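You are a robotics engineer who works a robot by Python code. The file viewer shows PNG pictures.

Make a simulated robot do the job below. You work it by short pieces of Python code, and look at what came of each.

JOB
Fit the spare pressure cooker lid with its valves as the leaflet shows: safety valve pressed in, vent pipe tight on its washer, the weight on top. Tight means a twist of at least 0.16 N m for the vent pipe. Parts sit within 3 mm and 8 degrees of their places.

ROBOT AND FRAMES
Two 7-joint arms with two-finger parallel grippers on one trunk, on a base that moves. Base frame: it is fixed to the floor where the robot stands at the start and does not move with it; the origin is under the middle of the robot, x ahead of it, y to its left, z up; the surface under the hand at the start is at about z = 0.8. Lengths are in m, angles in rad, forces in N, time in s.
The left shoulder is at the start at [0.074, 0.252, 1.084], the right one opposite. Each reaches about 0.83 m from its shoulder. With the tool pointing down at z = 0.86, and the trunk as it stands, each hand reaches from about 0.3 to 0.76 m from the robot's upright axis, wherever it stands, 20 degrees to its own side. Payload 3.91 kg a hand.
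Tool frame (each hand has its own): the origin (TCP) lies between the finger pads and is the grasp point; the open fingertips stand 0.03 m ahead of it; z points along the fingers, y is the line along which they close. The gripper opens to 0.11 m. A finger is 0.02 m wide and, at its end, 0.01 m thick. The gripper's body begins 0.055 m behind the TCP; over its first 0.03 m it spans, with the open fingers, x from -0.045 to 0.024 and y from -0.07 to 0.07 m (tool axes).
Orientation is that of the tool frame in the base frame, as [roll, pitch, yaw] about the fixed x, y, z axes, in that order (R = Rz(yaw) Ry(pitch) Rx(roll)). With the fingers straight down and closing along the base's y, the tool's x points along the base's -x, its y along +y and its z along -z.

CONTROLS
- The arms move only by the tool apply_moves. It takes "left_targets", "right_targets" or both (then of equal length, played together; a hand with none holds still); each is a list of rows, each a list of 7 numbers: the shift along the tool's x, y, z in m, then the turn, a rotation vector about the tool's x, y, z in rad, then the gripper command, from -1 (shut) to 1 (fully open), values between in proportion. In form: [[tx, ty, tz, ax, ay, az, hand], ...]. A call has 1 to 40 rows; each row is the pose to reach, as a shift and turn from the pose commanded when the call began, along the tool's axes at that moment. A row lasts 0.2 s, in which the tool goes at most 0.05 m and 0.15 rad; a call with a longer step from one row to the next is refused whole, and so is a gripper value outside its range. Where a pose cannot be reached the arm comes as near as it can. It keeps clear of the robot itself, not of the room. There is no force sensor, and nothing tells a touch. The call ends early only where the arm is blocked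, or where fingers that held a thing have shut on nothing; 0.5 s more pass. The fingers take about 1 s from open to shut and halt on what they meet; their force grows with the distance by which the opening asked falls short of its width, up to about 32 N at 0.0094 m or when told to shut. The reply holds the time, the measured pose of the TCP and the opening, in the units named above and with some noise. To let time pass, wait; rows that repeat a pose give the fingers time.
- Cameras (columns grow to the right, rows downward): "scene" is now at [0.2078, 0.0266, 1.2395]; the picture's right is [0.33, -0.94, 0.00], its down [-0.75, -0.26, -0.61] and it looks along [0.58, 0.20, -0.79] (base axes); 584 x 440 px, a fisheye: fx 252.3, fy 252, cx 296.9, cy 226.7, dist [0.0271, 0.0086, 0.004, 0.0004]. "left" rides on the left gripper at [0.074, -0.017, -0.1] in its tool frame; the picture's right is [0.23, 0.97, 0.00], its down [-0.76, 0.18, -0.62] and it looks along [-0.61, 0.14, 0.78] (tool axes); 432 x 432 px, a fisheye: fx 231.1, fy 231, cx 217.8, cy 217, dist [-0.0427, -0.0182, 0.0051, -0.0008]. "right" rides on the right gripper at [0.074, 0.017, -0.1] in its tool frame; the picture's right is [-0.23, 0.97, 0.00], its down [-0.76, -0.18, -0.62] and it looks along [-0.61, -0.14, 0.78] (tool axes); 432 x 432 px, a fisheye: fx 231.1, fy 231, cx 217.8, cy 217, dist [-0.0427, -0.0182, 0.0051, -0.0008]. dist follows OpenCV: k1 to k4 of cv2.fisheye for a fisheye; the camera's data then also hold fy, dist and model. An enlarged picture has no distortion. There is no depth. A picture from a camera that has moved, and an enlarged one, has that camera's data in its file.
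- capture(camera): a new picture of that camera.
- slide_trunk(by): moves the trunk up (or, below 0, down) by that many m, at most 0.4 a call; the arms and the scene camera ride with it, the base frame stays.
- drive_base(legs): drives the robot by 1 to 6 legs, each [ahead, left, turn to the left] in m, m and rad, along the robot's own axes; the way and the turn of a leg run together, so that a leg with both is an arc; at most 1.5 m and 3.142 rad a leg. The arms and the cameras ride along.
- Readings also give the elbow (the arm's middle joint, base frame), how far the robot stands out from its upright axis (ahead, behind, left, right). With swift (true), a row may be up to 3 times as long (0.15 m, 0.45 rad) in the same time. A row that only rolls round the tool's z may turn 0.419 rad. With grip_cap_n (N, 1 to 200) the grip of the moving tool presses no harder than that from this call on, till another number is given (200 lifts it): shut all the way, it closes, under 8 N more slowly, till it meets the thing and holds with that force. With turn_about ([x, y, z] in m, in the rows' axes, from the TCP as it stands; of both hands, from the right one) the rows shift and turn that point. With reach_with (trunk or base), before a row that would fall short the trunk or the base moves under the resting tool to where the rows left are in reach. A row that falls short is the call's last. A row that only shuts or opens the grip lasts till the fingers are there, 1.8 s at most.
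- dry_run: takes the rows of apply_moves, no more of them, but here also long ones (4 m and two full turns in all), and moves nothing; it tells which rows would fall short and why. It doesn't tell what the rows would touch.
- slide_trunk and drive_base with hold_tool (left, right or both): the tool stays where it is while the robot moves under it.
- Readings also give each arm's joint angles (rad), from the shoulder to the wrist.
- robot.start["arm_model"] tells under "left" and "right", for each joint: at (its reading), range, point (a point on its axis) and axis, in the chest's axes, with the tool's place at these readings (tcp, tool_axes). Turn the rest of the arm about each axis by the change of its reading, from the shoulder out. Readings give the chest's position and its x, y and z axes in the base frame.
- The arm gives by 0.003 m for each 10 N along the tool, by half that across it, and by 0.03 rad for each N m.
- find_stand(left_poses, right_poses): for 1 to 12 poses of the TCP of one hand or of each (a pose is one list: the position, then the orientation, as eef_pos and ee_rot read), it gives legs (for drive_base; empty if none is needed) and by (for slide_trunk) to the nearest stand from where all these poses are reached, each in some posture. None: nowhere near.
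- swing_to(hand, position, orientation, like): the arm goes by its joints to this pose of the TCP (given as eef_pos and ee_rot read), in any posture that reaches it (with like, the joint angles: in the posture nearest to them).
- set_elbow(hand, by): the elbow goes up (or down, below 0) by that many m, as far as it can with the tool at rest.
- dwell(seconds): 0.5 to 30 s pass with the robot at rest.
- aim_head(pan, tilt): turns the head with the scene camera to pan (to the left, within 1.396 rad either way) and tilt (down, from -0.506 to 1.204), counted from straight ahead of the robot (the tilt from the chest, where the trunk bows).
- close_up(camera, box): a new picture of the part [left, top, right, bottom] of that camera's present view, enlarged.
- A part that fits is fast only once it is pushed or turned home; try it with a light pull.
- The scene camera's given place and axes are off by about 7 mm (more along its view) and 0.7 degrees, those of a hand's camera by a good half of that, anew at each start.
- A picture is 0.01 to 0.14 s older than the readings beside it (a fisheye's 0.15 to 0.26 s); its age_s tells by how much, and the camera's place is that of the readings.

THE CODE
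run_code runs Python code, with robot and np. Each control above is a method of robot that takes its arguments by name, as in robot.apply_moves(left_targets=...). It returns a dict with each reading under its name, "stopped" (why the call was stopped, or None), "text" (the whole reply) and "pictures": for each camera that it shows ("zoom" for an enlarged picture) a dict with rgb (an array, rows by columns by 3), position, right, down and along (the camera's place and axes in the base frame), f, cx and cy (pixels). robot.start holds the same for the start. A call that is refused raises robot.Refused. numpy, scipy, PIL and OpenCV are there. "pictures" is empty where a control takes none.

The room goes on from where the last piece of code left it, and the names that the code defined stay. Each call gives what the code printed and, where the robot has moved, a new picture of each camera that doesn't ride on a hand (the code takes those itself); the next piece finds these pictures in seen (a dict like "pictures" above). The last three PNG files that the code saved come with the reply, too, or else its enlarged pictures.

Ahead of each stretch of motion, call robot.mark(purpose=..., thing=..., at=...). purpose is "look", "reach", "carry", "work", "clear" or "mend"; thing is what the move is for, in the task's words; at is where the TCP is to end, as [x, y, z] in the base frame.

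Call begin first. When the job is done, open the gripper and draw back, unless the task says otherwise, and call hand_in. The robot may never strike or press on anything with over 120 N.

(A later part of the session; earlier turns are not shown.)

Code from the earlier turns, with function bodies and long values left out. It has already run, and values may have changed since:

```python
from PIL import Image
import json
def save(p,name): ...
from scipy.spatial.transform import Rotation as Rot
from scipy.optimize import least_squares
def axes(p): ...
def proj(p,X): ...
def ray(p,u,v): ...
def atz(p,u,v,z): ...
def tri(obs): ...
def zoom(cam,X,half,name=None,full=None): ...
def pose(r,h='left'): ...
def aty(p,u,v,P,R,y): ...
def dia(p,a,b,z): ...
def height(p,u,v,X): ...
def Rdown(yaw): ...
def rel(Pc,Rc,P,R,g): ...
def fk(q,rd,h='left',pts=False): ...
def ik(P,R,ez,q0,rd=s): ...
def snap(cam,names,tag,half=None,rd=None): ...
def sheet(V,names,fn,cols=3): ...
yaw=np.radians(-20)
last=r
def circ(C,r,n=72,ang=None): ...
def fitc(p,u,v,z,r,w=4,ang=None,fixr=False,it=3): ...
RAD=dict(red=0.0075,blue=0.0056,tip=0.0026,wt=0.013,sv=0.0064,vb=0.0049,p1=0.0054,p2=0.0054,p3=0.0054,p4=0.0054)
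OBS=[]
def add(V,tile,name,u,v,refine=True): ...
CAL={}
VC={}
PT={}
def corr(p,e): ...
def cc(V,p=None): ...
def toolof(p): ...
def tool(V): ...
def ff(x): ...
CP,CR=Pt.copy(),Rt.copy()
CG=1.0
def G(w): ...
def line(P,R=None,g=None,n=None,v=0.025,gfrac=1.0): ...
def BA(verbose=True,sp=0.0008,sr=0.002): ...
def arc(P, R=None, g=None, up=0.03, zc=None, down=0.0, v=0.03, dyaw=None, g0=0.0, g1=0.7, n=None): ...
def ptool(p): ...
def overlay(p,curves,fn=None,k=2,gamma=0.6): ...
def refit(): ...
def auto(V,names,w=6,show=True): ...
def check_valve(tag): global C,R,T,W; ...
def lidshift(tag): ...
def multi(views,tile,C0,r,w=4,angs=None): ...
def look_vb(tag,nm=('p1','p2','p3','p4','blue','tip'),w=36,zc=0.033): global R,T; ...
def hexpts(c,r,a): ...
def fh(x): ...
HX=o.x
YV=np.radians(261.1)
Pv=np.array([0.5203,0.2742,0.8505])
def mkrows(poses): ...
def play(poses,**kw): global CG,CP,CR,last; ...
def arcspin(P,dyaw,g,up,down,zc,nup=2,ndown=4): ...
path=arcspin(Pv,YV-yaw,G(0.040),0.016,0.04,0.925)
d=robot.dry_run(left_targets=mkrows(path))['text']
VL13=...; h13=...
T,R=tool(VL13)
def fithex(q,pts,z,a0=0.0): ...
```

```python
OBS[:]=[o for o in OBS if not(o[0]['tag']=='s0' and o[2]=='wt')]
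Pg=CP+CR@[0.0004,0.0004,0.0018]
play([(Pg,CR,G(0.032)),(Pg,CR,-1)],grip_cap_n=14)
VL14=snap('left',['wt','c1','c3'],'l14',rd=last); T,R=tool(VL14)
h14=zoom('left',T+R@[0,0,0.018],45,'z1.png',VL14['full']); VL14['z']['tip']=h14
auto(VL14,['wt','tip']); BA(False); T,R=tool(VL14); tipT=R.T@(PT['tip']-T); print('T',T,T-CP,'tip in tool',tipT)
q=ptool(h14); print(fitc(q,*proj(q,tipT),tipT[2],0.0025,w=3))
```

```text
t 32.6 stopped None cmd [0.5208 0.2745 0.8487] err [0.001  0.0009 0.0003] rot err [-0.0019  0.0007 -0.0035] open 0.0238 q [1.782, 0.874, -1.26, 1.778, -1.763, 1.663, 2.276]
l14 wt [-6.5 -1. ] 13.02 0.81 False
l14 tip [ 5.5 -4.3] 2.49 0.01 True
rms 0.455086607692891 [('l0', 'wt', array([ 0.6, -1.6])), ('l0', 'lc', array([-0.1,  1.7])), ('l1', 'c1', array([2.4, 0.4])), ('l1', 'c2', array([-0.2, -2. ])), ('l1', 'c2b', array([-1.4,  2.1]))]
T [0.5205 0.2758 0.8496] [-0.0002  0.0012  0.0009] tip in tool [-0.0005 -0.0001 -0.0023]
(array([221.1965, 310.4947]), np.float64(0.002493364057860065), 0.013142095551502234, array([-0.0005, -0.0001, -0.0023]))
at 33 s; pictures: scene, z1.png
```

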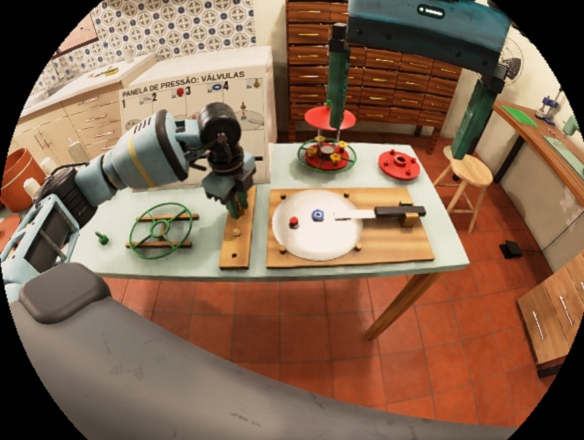

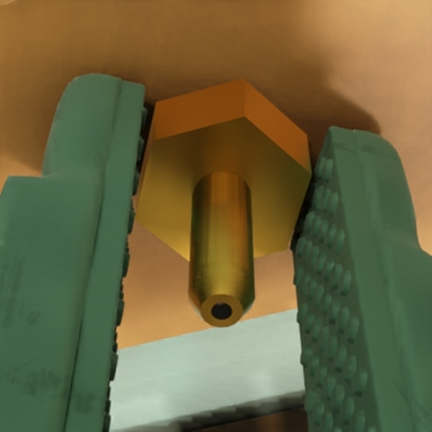

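```python
robot.mark(purpose='carry',thing='vent pipe',at=[0.5538,0.1003,0.880])
play(arc([0.5538,0.1003,0.890],up=0.022,down=0.006,zc=0.912))
nm=['p1','p2','p3','p4']
VL15=snap('left',nm+['sv','wt'],'l15',rd=last); sheet(VL15,nm+['sv','wt'],'z3.png',3); auto(VL15,nm); BA(False)
T,R=tool(VL15); print('T',T,T-CP,Rot.from_matrix(R@CR.T).as_rotvec())
h15=zoom('left',T+R@[0,0,0.028],48,None,VL15['full'])
q=ptool(h15); res=fitc(q,*proj(q,tipT),tipT[2],0.0025,w=4); print(res); C=res[3]
VB=np.array([0.5535,0.1009,0.8382]); B=R.T@(VB-T); print('vb in tool',B)
overlay(q,[circ(C,0.0025,12),hexpts(C+[0,0,0.025],0.0126,0),hexpts(C+[0,0,0.0365],0.0126,0),circ(B,0.0046,24),circ(B,0.007,24),circ(B+[0,0,0.003],0.014,36)],'z1.png')
VS15=snap('scene',['vb','p1','p2'],'s15'); save(VS15['z']['vb'],'z2.png')
```

```text
t 35.2 stopped None cmd [0.5538 0.1003 0.89  ] err [0.001  0.0001 0.0006] rot err [-0.0019  0.0007 -0.0015] open 0.0239 q [1.915, 0.401, -1.295, 1.527, -1.761, 1.756, 2.498]
l15 p1 [-1.   2.5] 5.57 0.02 True
l15 p2 [1. 0.] 5.43 0.81 False
l15 p3 [-3.5  2.2] 5.58 0.01 True
l15 p4 [-5.7 -1.3] 5.56 0.01 True
rms 0.45032297186973863 [('l0', 'wt', array([ 0.6, -1.6])), ('l0', 'lc', array([-0.1,  1.7])), ('l1', 'c1', array([2.4, 0.5])), ('l1', 'c2', array([-0.2, -2. ])), ('l1', 'c2b', array([-1.4,  2.2]))]
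T [0.554  0.1014 0.8913] [0.0002 0.0011 0.0013] [-0.0049  0.0003 -0.0024]
(array([215.9609, 345.5693]), np.float64(0.0024940436187046652), 0.2545108214690994, array([-0.0005, -0.0001, -0.0023]))
vb in tool [-0.0003 -0.0005  0.0531]
at 35 s; pictures: scene, z3.png, z1.png, z2.png
```

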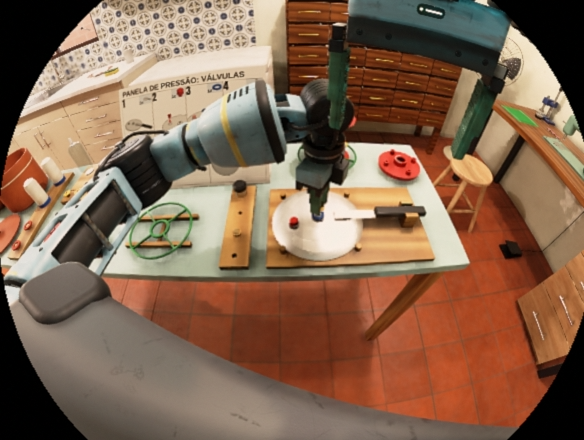

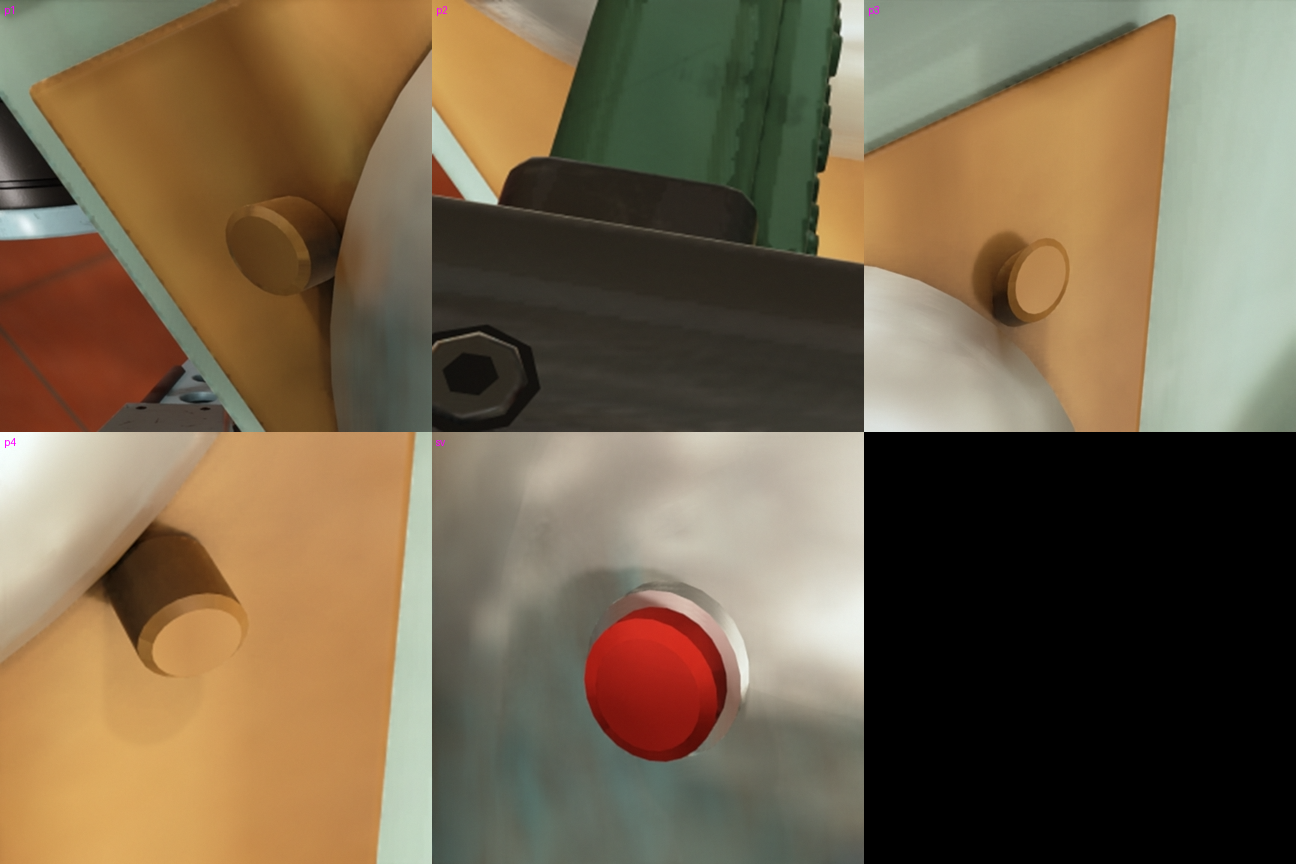

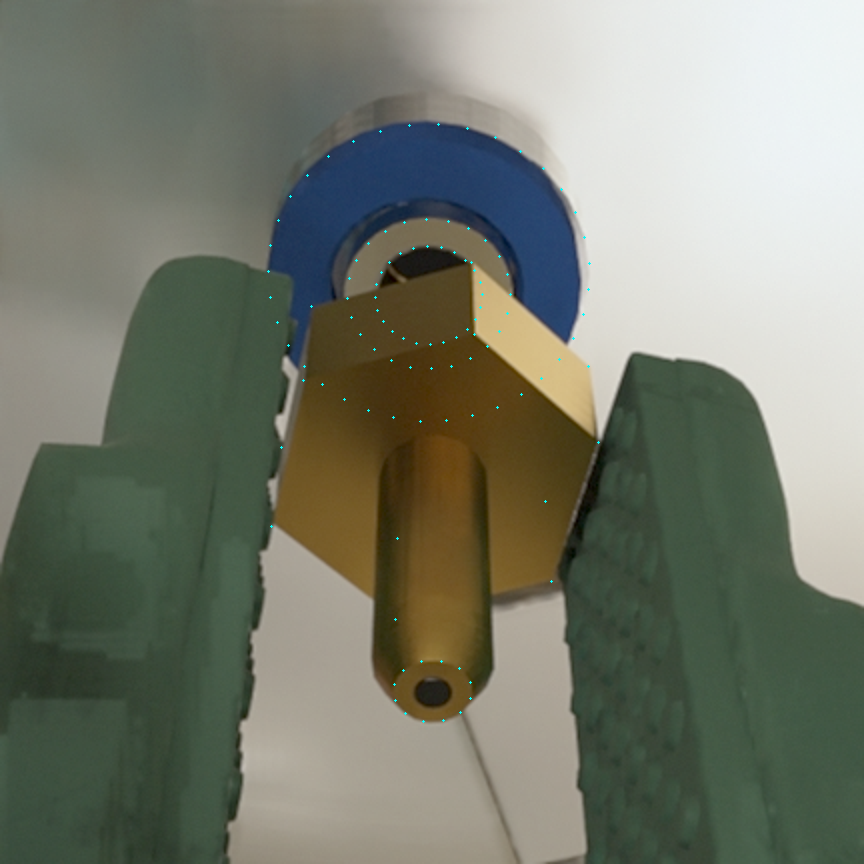

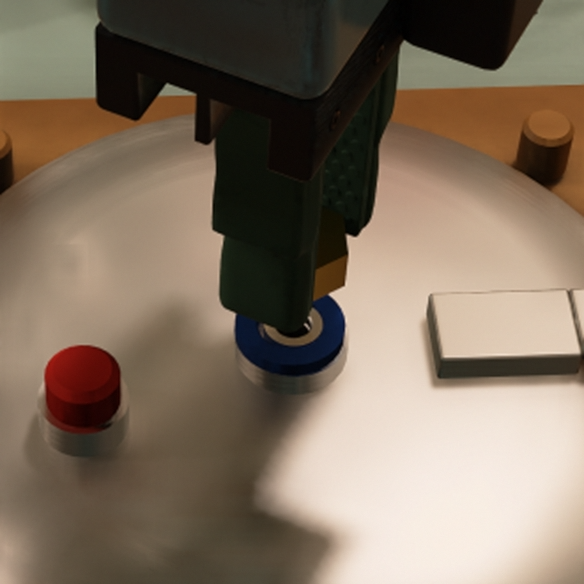

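```python
play([(np.array([0.5537,0.1003,z]),CR,-1) for z in (0.887,0.883,0.880,0.8775,0.876)])
def resect(V,names):
    n0=len(OBS); auto(V,names,show=False); ob=OBS[n0:]; del OBS[n0:]
    def f(e,ob): return np.r_[np.concatenate([(proj(corr(p,CAL[V['cam']]+e),PT[n])-[u,v])/0.4 for _,p,n,u,v in ob]+[[]]),e/np.array([.0008]*3+[.002]*3)]
    o=least_squares(f,np.zeros(6),x_scale=1e-3,loss='cauchy',f_scale=3,args=(ob,)); VC[V['tag']]=o.x
    # second pass from the refined pose
    auto(V,names,show=False); ob=OBS[n0:]; del OBS[n0:]
    o=least_squares(f,o.x,x_scale=1e-3,loss='cauchy',f_scale=3,args=(ob,)); VC[V['tag']]=o.x
    print(V['tag'],[x[2] for x in ob],(o.fun[:-6]*0.4).round(1))
NV=[16]
def look_pipe():
    global T,R,C,hh,Vs
    NV[0]+=1; nm=['p1','p2','p3','p4']
    V=snap('left',nm,'l%d'%NV[0],rd=last); resect(V,nm)
    T,R=tool(V); print('T',T,T-CP,Rot.from_matrix(R@CR.T).as_rotvec())
    hh=robot.close_up(camera='left',box=[175,155,271,251])['pictures']['zoom']
    q=ptool(hh); res=fitc(q,*proj(q,tipT),tipT[2],0.0025,w=4); C=res[3]; print('tip',res,'world',T+R@C)
    B=R.T@(VB-T)
    overlay(q,[circ(C,0.0025,12),hexpts(tipT+[0,0,0.025],0.0126,0),hexpts(tipT+[0,0,0.0365],0.0126,0),circ(B+[0,0,0.003],0.014,36)],'z1.png')
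    Vs=robot.close_up(camera='scene',box=[296,194,340,238])['pictures']['zoom']
    Vh=robot.close_up(camera='scene',box=[385,190,430,235])['pictures']['zoom']
    Image.fromarray(np.hstack([Vs['rgb'],Vh['rgb']]).astype(np.uint8)).save('z2.png')
look_pipe()
```

```text
t 36.5 stopped None cmd [0.5537 0.1003 0.876 ] err [-0.0001 -0.0001  0.0028] rot err [-0.0019  0.0007 -0.0015] open 0.0239 q [1.894, 0.403, -1.306, 1.529, -1.778, 1.735, 2.494]
l17 ['p1', 'p3', 'p4'] [ 0.2  0.  -0.  -0.3 -0.1  0.1]
T [0.5536 0.1011 0.8779] [-0.0001  0.0008  0.0019] [-0.0036 -0.0004 -0.0023]
tip (array([192.6781, 264.6537]), np.float64(0.0024924662180177827), 0.2442869295640833, array([-0.0005, -0.0001, -0.0023])) world [0.5535 0.1006 0.8802]
at 37 s; pictures: scene, z1.png, z2.png
```

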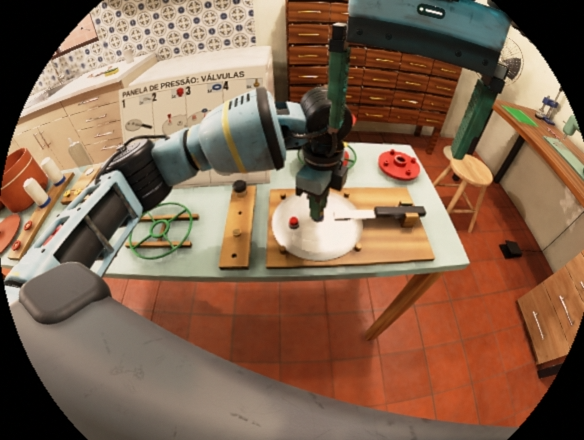

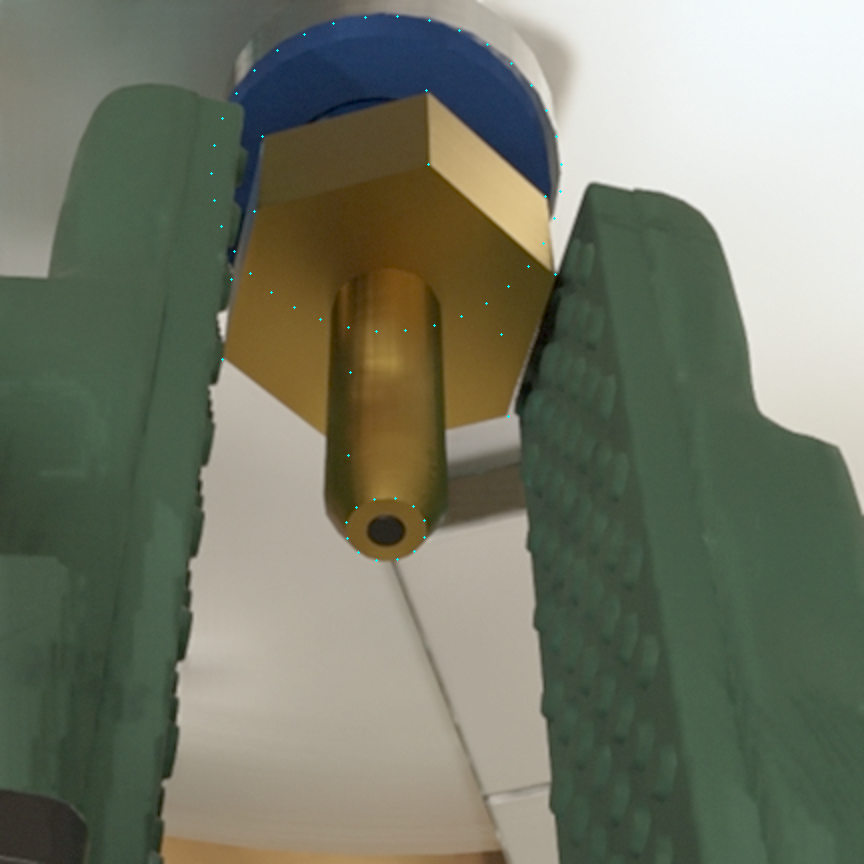

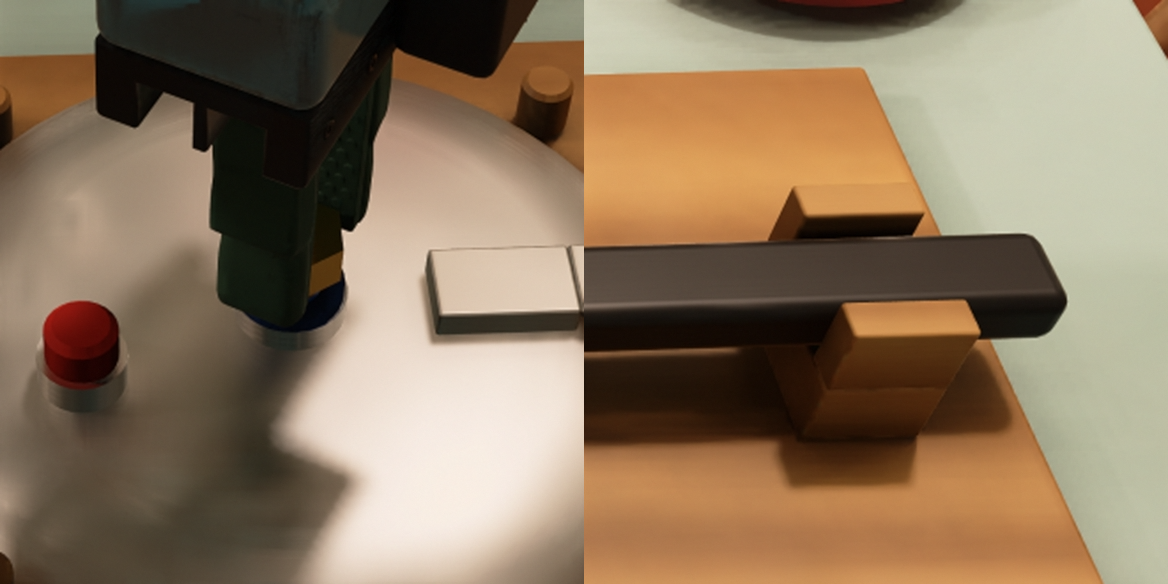

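```python
CY=YV; AXO=np.array([-0.0005,-0.0001,0]); AX=CP+CR@AXO+[0,0.0002,0]
def screw(deg,z1,step=0.148,zfrac=1.0,**kw):
    global CY
    d=np.radians(deg); n=int(np.ceil(abs(d)/step)); z0=CP[2]; ps_=[]
    for i in range(1,n+1):
        R_=Rdown(CY-d*i/n); P_=AX-R_@AXO; P_[2]=z0+(z1-z0)*min(1,i/n/zfrac); ps_.append((P_,R_,CG))
    r=play(ps_,**kw); CY-=d; print('yaw',np.degrees(CY)); return r
robot.mark(purpose='work',thing='vent pipe',at=[0.5537,0.1003,0.873])
screw(110,0.8743,zfrac=0.4)
look_pipe()
```

```text
t 39.5 stopped None cmd [0.5539 0.0997 0.8743] err [-0.0001  0.001   0.002 ] rot err [-0.0028 -0.0019  0.0024] open 0.0239 q [1.953, 0.414, -1.4, 1.527, -1.721, 1.669, 0.593]
yaw 151.10000000000005
l18 ['p3', 'p4'] [ 0.1  0.1 -0.1 -0.1]
T [0.5534 0.0997 0.8771] [-0.0005  0.0001  0.0028] [-0.0013 -0.0042  0.0129]
tip (array([192.8595, 263.714 ]), np.float64(0.0024972051645531785), 0.01667873886337605, array([-0.0004, -0.0001, -0.0023])) world [0.5531 0.1    0.8793]
at 39 s; pictures: scene, z1.png, z2.png
```

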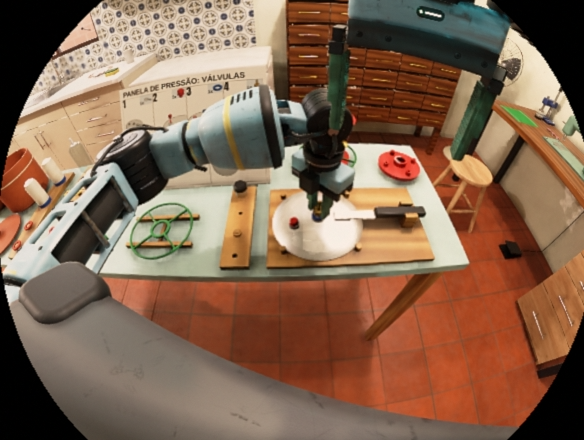

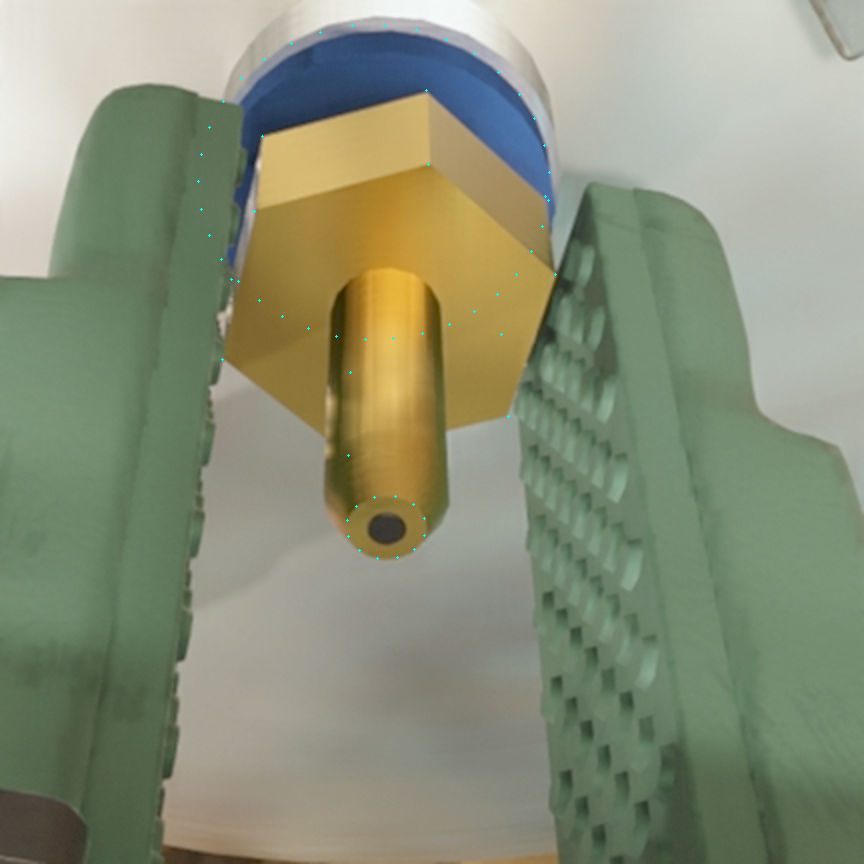

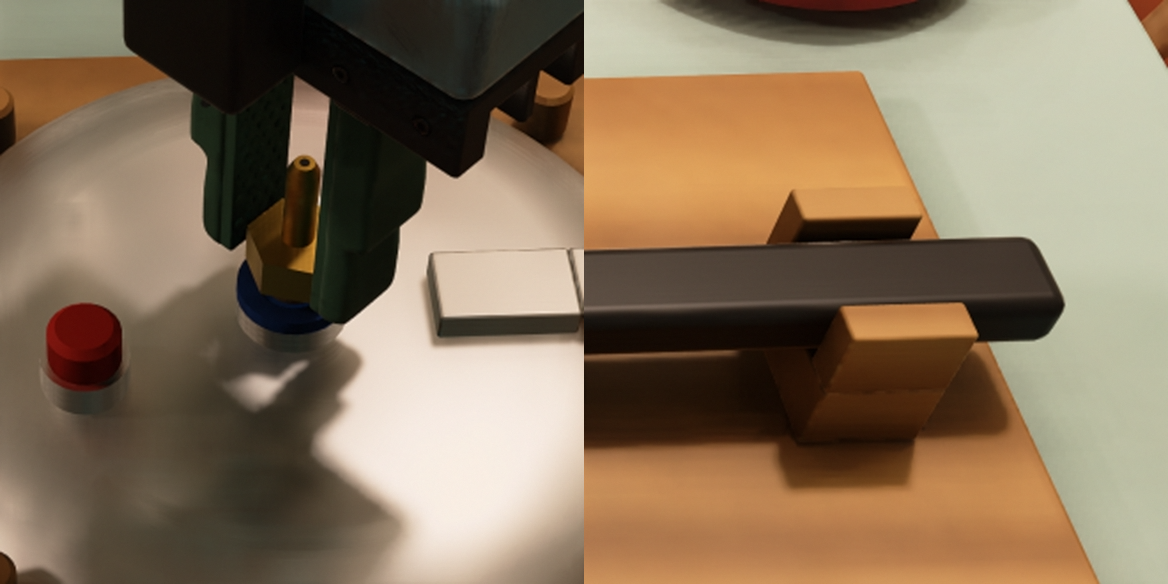

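```python
def gap(h,z0):
    q=ptool(h); c=np.array([AXO[0],AXO[1],z0])
    uv,rr,res,Cb=fitc(q,*proj(q,c),z0,0.0139,w=3,ang=np.radians(np.linspace(-60,45,60)),it=4,fixr=True)
    z=z0+(Cb[0]-AXO[0])/(0.0745-Cb[0])*(0.1+z0); return round((z-0.004-0.0342)*1e3,2),res,Cb
print(gap(hh,(R.T@(VB-T))[2]+0.003))
screw(110,0.8733)
look_pipe(); print(gap(hh,(R.T@(VB-T))[2]+0.003))
```

```text
(np.float64(2.9), 0.26332255229395374, array([-0.0009, -0.0003,  0.0419]))
t 42.4 stopped None cmd [0.5531 0.0998 0.8733] err [ 0.0005 -0.0001  0.0027] rot err [ 0.0051 -0.0049  0.0063] open 0.0241 q [1.993, 0.419, -1.459, 1.531, -1.686, 1.63, -1.314]
yaw 41.10000000000004
l19 ['p1', 'p2'] [ 0.1 -0.1 -0.1  0.1]
T [0.5545 0.1015 0.8755] [0.0014 0.0018 0.0022] [ 0.0042 -0.0047  0.0145]
tip (array([191.4891, 267.0397]), np.float64(0.002507145866348984), 0.013612406397631357, array([-0.0009, -0.0001, -0.0023])) world [0.5552 0.1021 0.8778]
(np.float64(3.37), 0.41744567903670127, array([0.0002, 0.0004, 0.0403]))
at 42 s; pictures: scene, z1.png, z2.png
```

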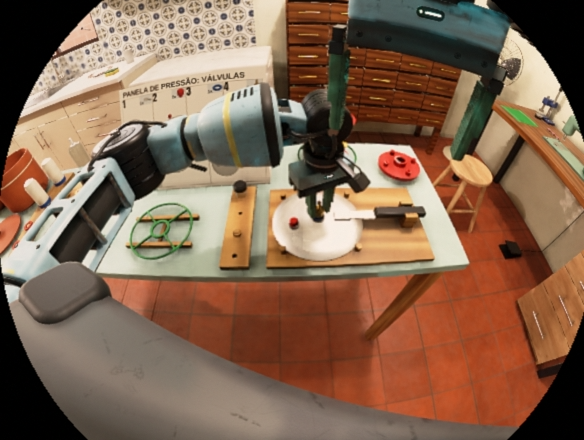

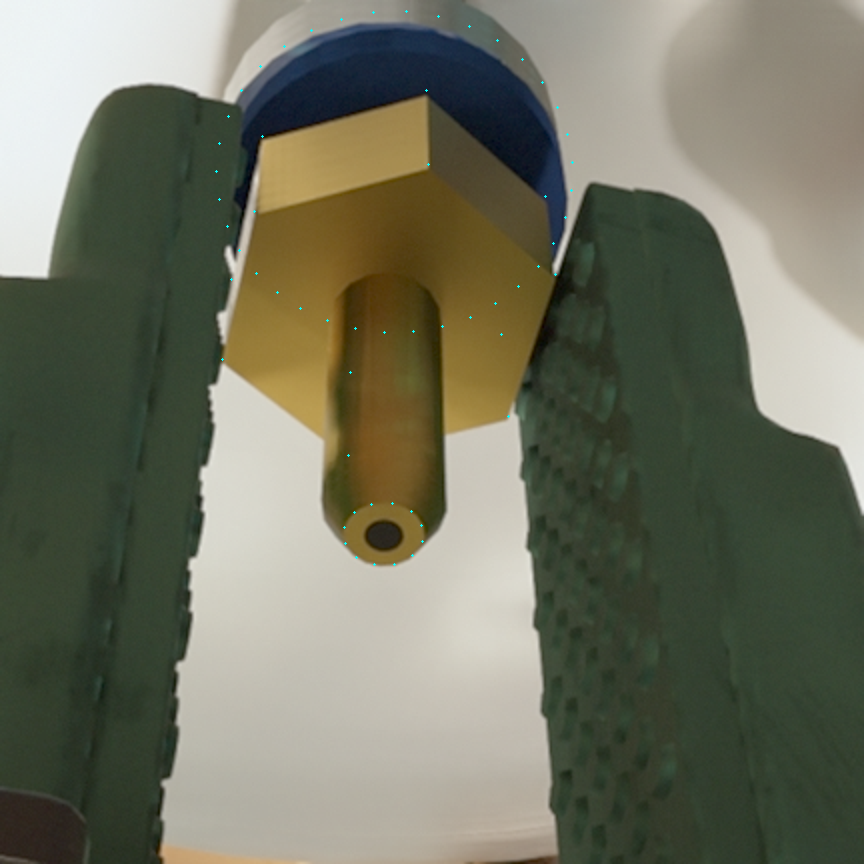

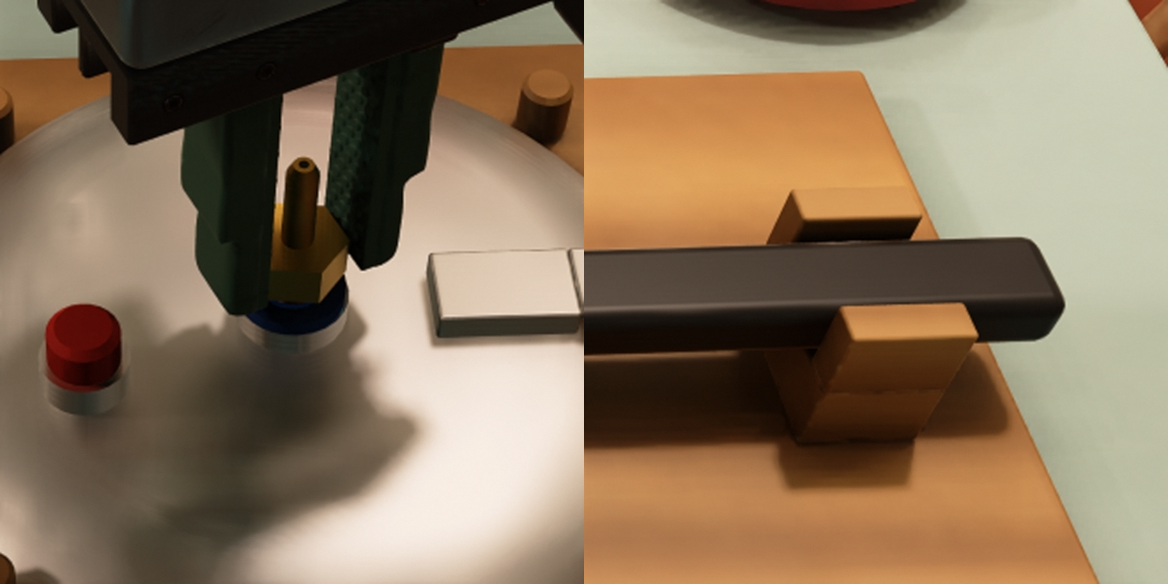

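```python
def tipz(Vs,uv0):
    q=corr(Vs,CAL['scene'])
    r1=fitc(q,84,328,0.8478,0.007,w=3,it=4); r2=fitc(q,*uv0,0.878,0.0025,w=3,it=4)
    axis=r1[3]+(PT['vb']-PT['sv'])
    return r1[0].round(1),r1[1].round(4),r2[0].round(1),r2[1].round(4),'tip z',height(q,*r2[0],axis).round(4),axis[:2]
print(tipz(Vs,(303,164)))
screw(86,0.8733)
look_pipe(); print(gap(hh,0.0405)); print(tipz(Vs,(303,166)))
```

```text
(array([ 82.4, 326.4]), np.float64(0.0071), array([303.4, 164.3]), np.float64(0.0025), 'tip z', np.float64(0.88), array([0.5533, 0.1008]))
t 44.9 stopped None cmd [0.5532 0.1004 0.8733] err [0.0004 0.0011 0.0027] rot err [-0.0017 -0.004   0.0011] open 0.0241 q [2.028, 0.424, -1.504, 1.531, -1.649, 1.597, -2.82]
yaw -44.89999999999997
l20 ['p1', 'p3'] [ 0.1 -0.1 -0.   0.1]
T [0.5538 0.1023 0.8766] [0.0006 0.0019 0.0033] [ 0.0005 -0.0036  0.0001]
tip (array([192.2701, 268.8406]), np.float64(0.0025207576836443653), 0.012844572812862883, array([-0.0012,  0.    , -0.0023])) world [0.5547 0.1015 0.8789]
(np.float64(3.79), 0.2557620139845257, array([ 0.0003, -0.0003,  0.0405]))
(array([ 82.3, 322.8]), np.float64(0.0071), array([297.9, 165.3]), np.float64(0.0023), 'tip z', np.float64(0.8781), array([0.5534, 0.1008]))
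at 45 s; pictures: scene, z1.png, z2.png
```

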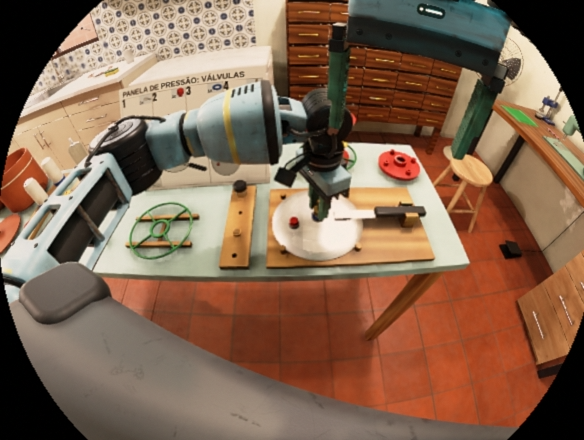

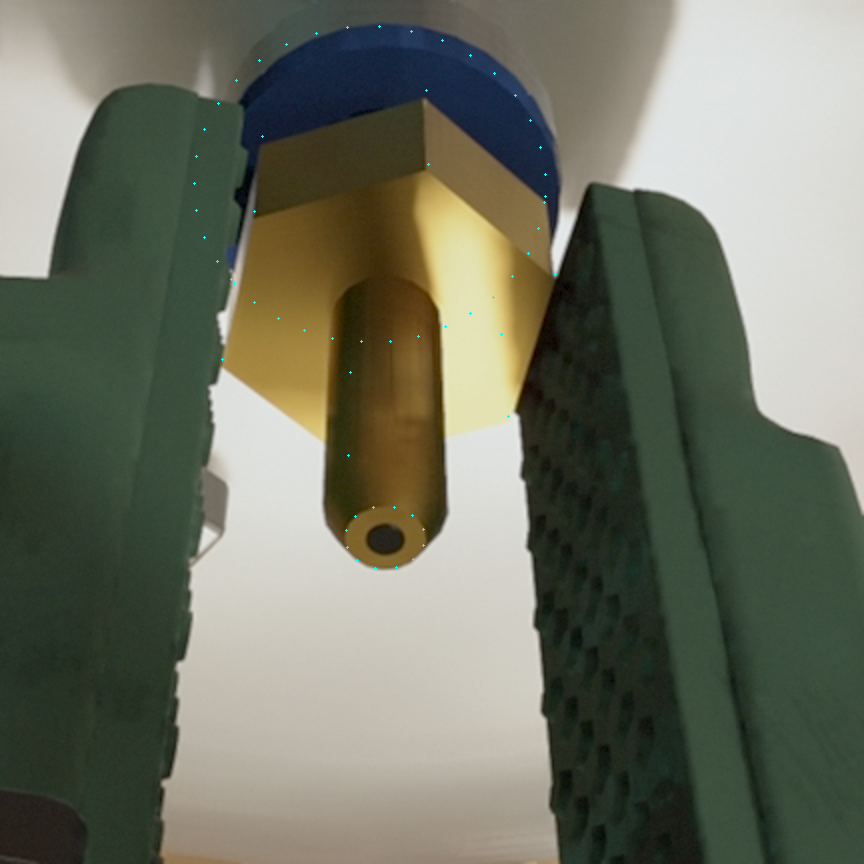

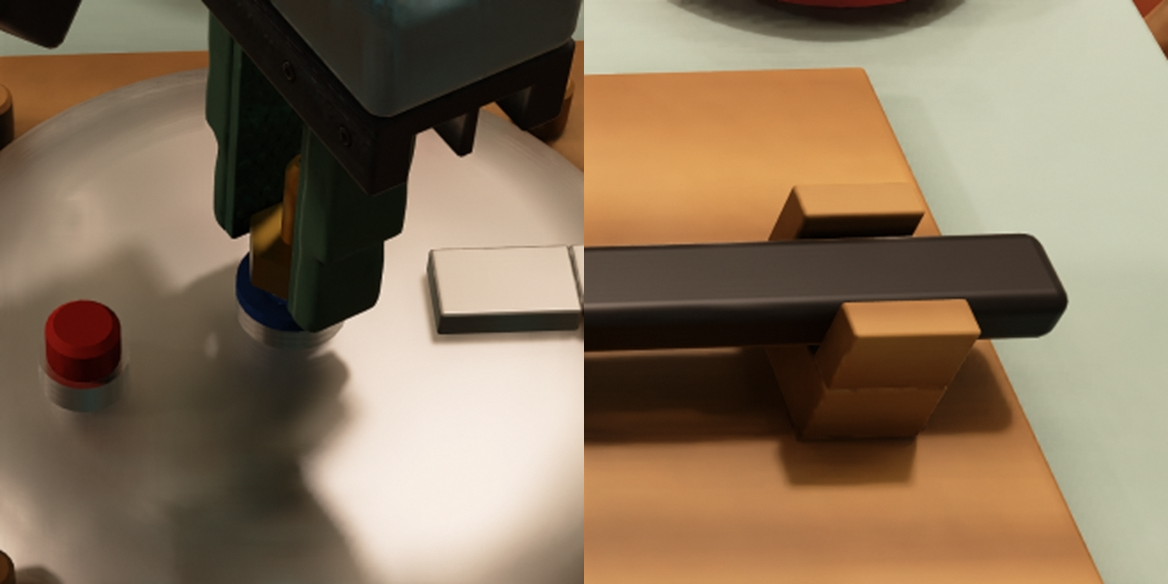

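```python
import os,glob
fs=sorted(glob.glob('*'),key=os.path.getmtime); print(len(fs),fs[:24],fs[-40:])
print(last['text'])
a=robot.close_up(camera='left',box=[190,145,250,205])['pictures']['zoom']; overlay(a,[],'z1.png')
b=zoom('right',VB+[0,0,0.015],22,'z2.png')
```

```text
7 ['now.json', 'printed.txt', 'z0.png', 'z3.png', 'z1.png', 'z2.png', 'pics'] ['now.json', 'printed.txt', 'z0.png', 'z3.png', 'z1.png', 'z2.png', 'pics']
time: 44.9
left_eef_pos: [0.5536, 0.1015, 0.876]
left_ee_rot: [3.14, 0.004, 2.359]
left_opening: 0.0241
left_joint angles: [2.028, 0.424, -1.504, 1.531, -1.649, 1.597, -2.82]
left_elbow: [0.3885, 0.3628, 1.0577]
right_eef_pos: [0.4311, 0.0031, 1.1519]
right_ee_rot: [-3.141, 0.0, -3.141]
right_opening: 0.1102
right_joint angles: [2.44, 0.134, -1.176, 1.499, 1.899, -2.011, 1.504]
right_elbow: [0.3851, -0.2702, 1.2007]
left joints allow a turn about the tool's z of: [0.175, -5.934]
trunk travel left (down, up): [-0.348, 0.167]
robot x, y, heading: [0.0003, -0.0018, -0.001]
stands out: [0.61, 0.307, 0.429, 0.339]
chest position: [0.0553, 0.0, 1.0937]
chest axes: [[0.8578, 0.0, -0.514], [0.0, 1.0, -0.0001], [0.514, 0.0001, 0.8578]]
head pan, tilt: [0.339, 0.911]
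at 45 s; pictures: z1.png, z2.png
```

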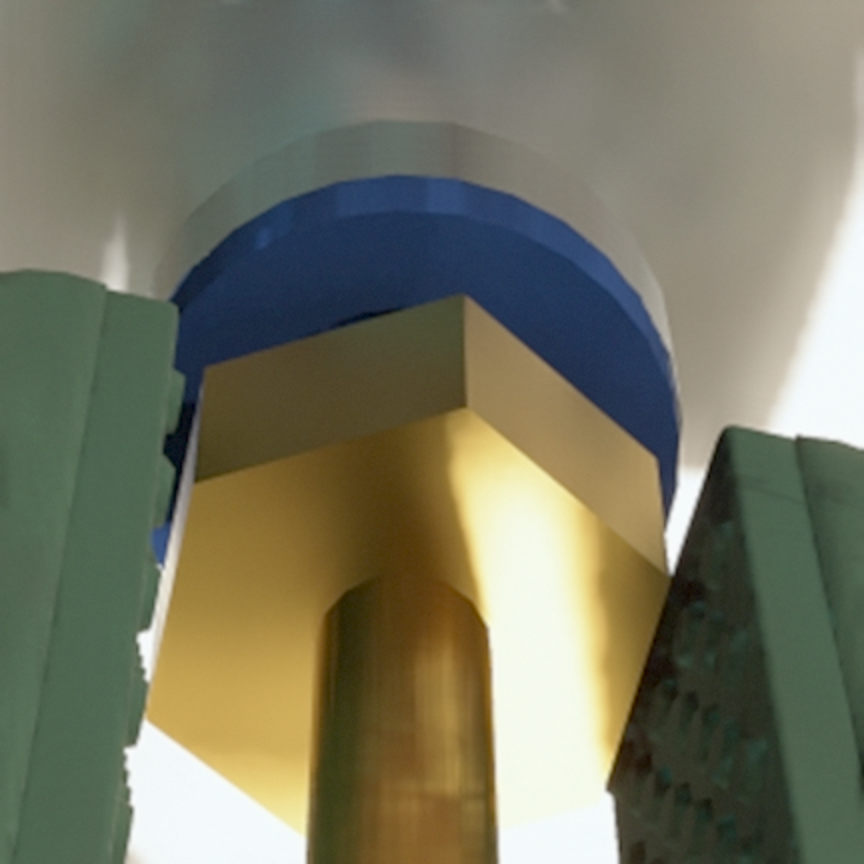

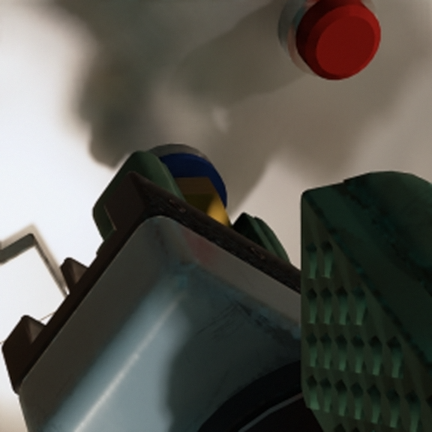

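```python
fs=sorted(glob.glob('pics/*'),key=os.path.getmtime); print(len(fs),fs[:14],fs[-45:])
im=Image.open(fs[-1]); print(im.info)
```

```text
618 ['pics/011_zoom.png', 'pics/106_zoom.png', 'pics/001_scene.png', 'pics/122_zoom.png', 'pics/298_zoom.json', 'pics/176_zoom.json', 'pics/090_zoom.json', 'pics/196_zoom.json', 'pics/075_zoom.png', 'pics/130_zoom.png', 'pics/325_scene.png', 'pics/212_zoom.png', 'pics/106_zoom.json', 'pics/291_zoom.json'] ['pics/205_zoom.png', 'pics/227_zoom.json', 'pics/186_zoom.json', 'pics/079_zoom.json', 'pics/091_zoom.json', 'pics/203_zoom.json', 'pics/002_zoom.png', 'pics/028_zoom.json', 'pics/162_zoom.png', 'pics/210_zoom.png', 'pics/324_zoom.png', 'pics/136_scene.png', 'pics/198_zoom.png', 'pics/202_left.json', 'pics/319_zoom.json', 'pics/298_zoom.png', 'pics/161_zoom.json', 'pics/021_left.png', 'pics/019_zoom.png', 'pics/352_zoom.png', 'pics/232_scene.json', 'pics/213_zoom.png', 'pics/181_scene.json', 'pics/264_scene.png', 'pics/146_zoom.png', 'pics/005_zoom.json', 'pics/010_right.png', 'pics/015_zoom.png', 'pics/178_zoom.png', 'pics/341_zoom.png', 'pics/320_zoom.json', 'pics/240_zoom.json', 'pics/231_zoom.png', 'pics/001_scene.json', 'pics/305_zoom.png', 'pics/125_left.png', 'pics/068_zoom.json', 'pics/000_right.json', 'pics/086_zoom.png', 'pics/294_zoom.png', 'pics/149_zoom.png', 'pics/131_zoom.json', 'pics/331_zoom.png', 'pics/279_left.json', 'pics/123_zoom.png']
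{}
at 45 s; pictures: none, as the robot has not moved
```

```python
def load(n):
    f=glob.glob('pics/%03d_*.png'%n)[0]; d=json.load(open(f[:-4]+'.json')); d['rgb']=np.array(Image.open(f).convert('RGB'))
    for k in ('position','right','down','along'): d[k]=np.array(d[k])
    return d
HH=[];SS=[]
for f in sorted(glob.glob('pics/3*_zoom.json')):
    d=json.load(open(f)); n=int(f[5:8])
    if abs(d['f']-hh['f'])<0.2 and abs(d['cx']-hh['cx'])<0.2 and abs(d['cy']-hh['cy'])<0.2: HH.append(load(n)); print('h',n)
    if abs(d['f']-Vs['f'])<0.2 and abs(d['cx']-Vs['cx'])<0.2 and abs(d['cy']-Vs['cy'])<0.2: SS.append(load(n)); print('s',n)
im=Image.new('RGB',(1800,1200))
for i,h in enumerate(HH[-4:]): im.paste(overlay(h,[],k=4).crop((380,0,1280,600)),((i%2)*900,(i//2)*600))
im.save('z1.png')
im=Image.new('RGB',(1600,1800))
for i,h in enumerate(SS[-4:]): im.paste(overlay(h,[],k=4).crop((800,560,1600,1460)),((i%2)*800,(i//2)*900))
im.save('z2.png')
Image.open(glob.glob('pics/006_*.png')[0]).crop((400,75,520,195)).resize((960,960),Image.BICUBIC).save('z3.png')
```

```text
h 322
s 323
h 332
s 333
h 342
s 343
h 352
s 353
at 45 s; pictures: z1.png, z2.png, z3.png
```

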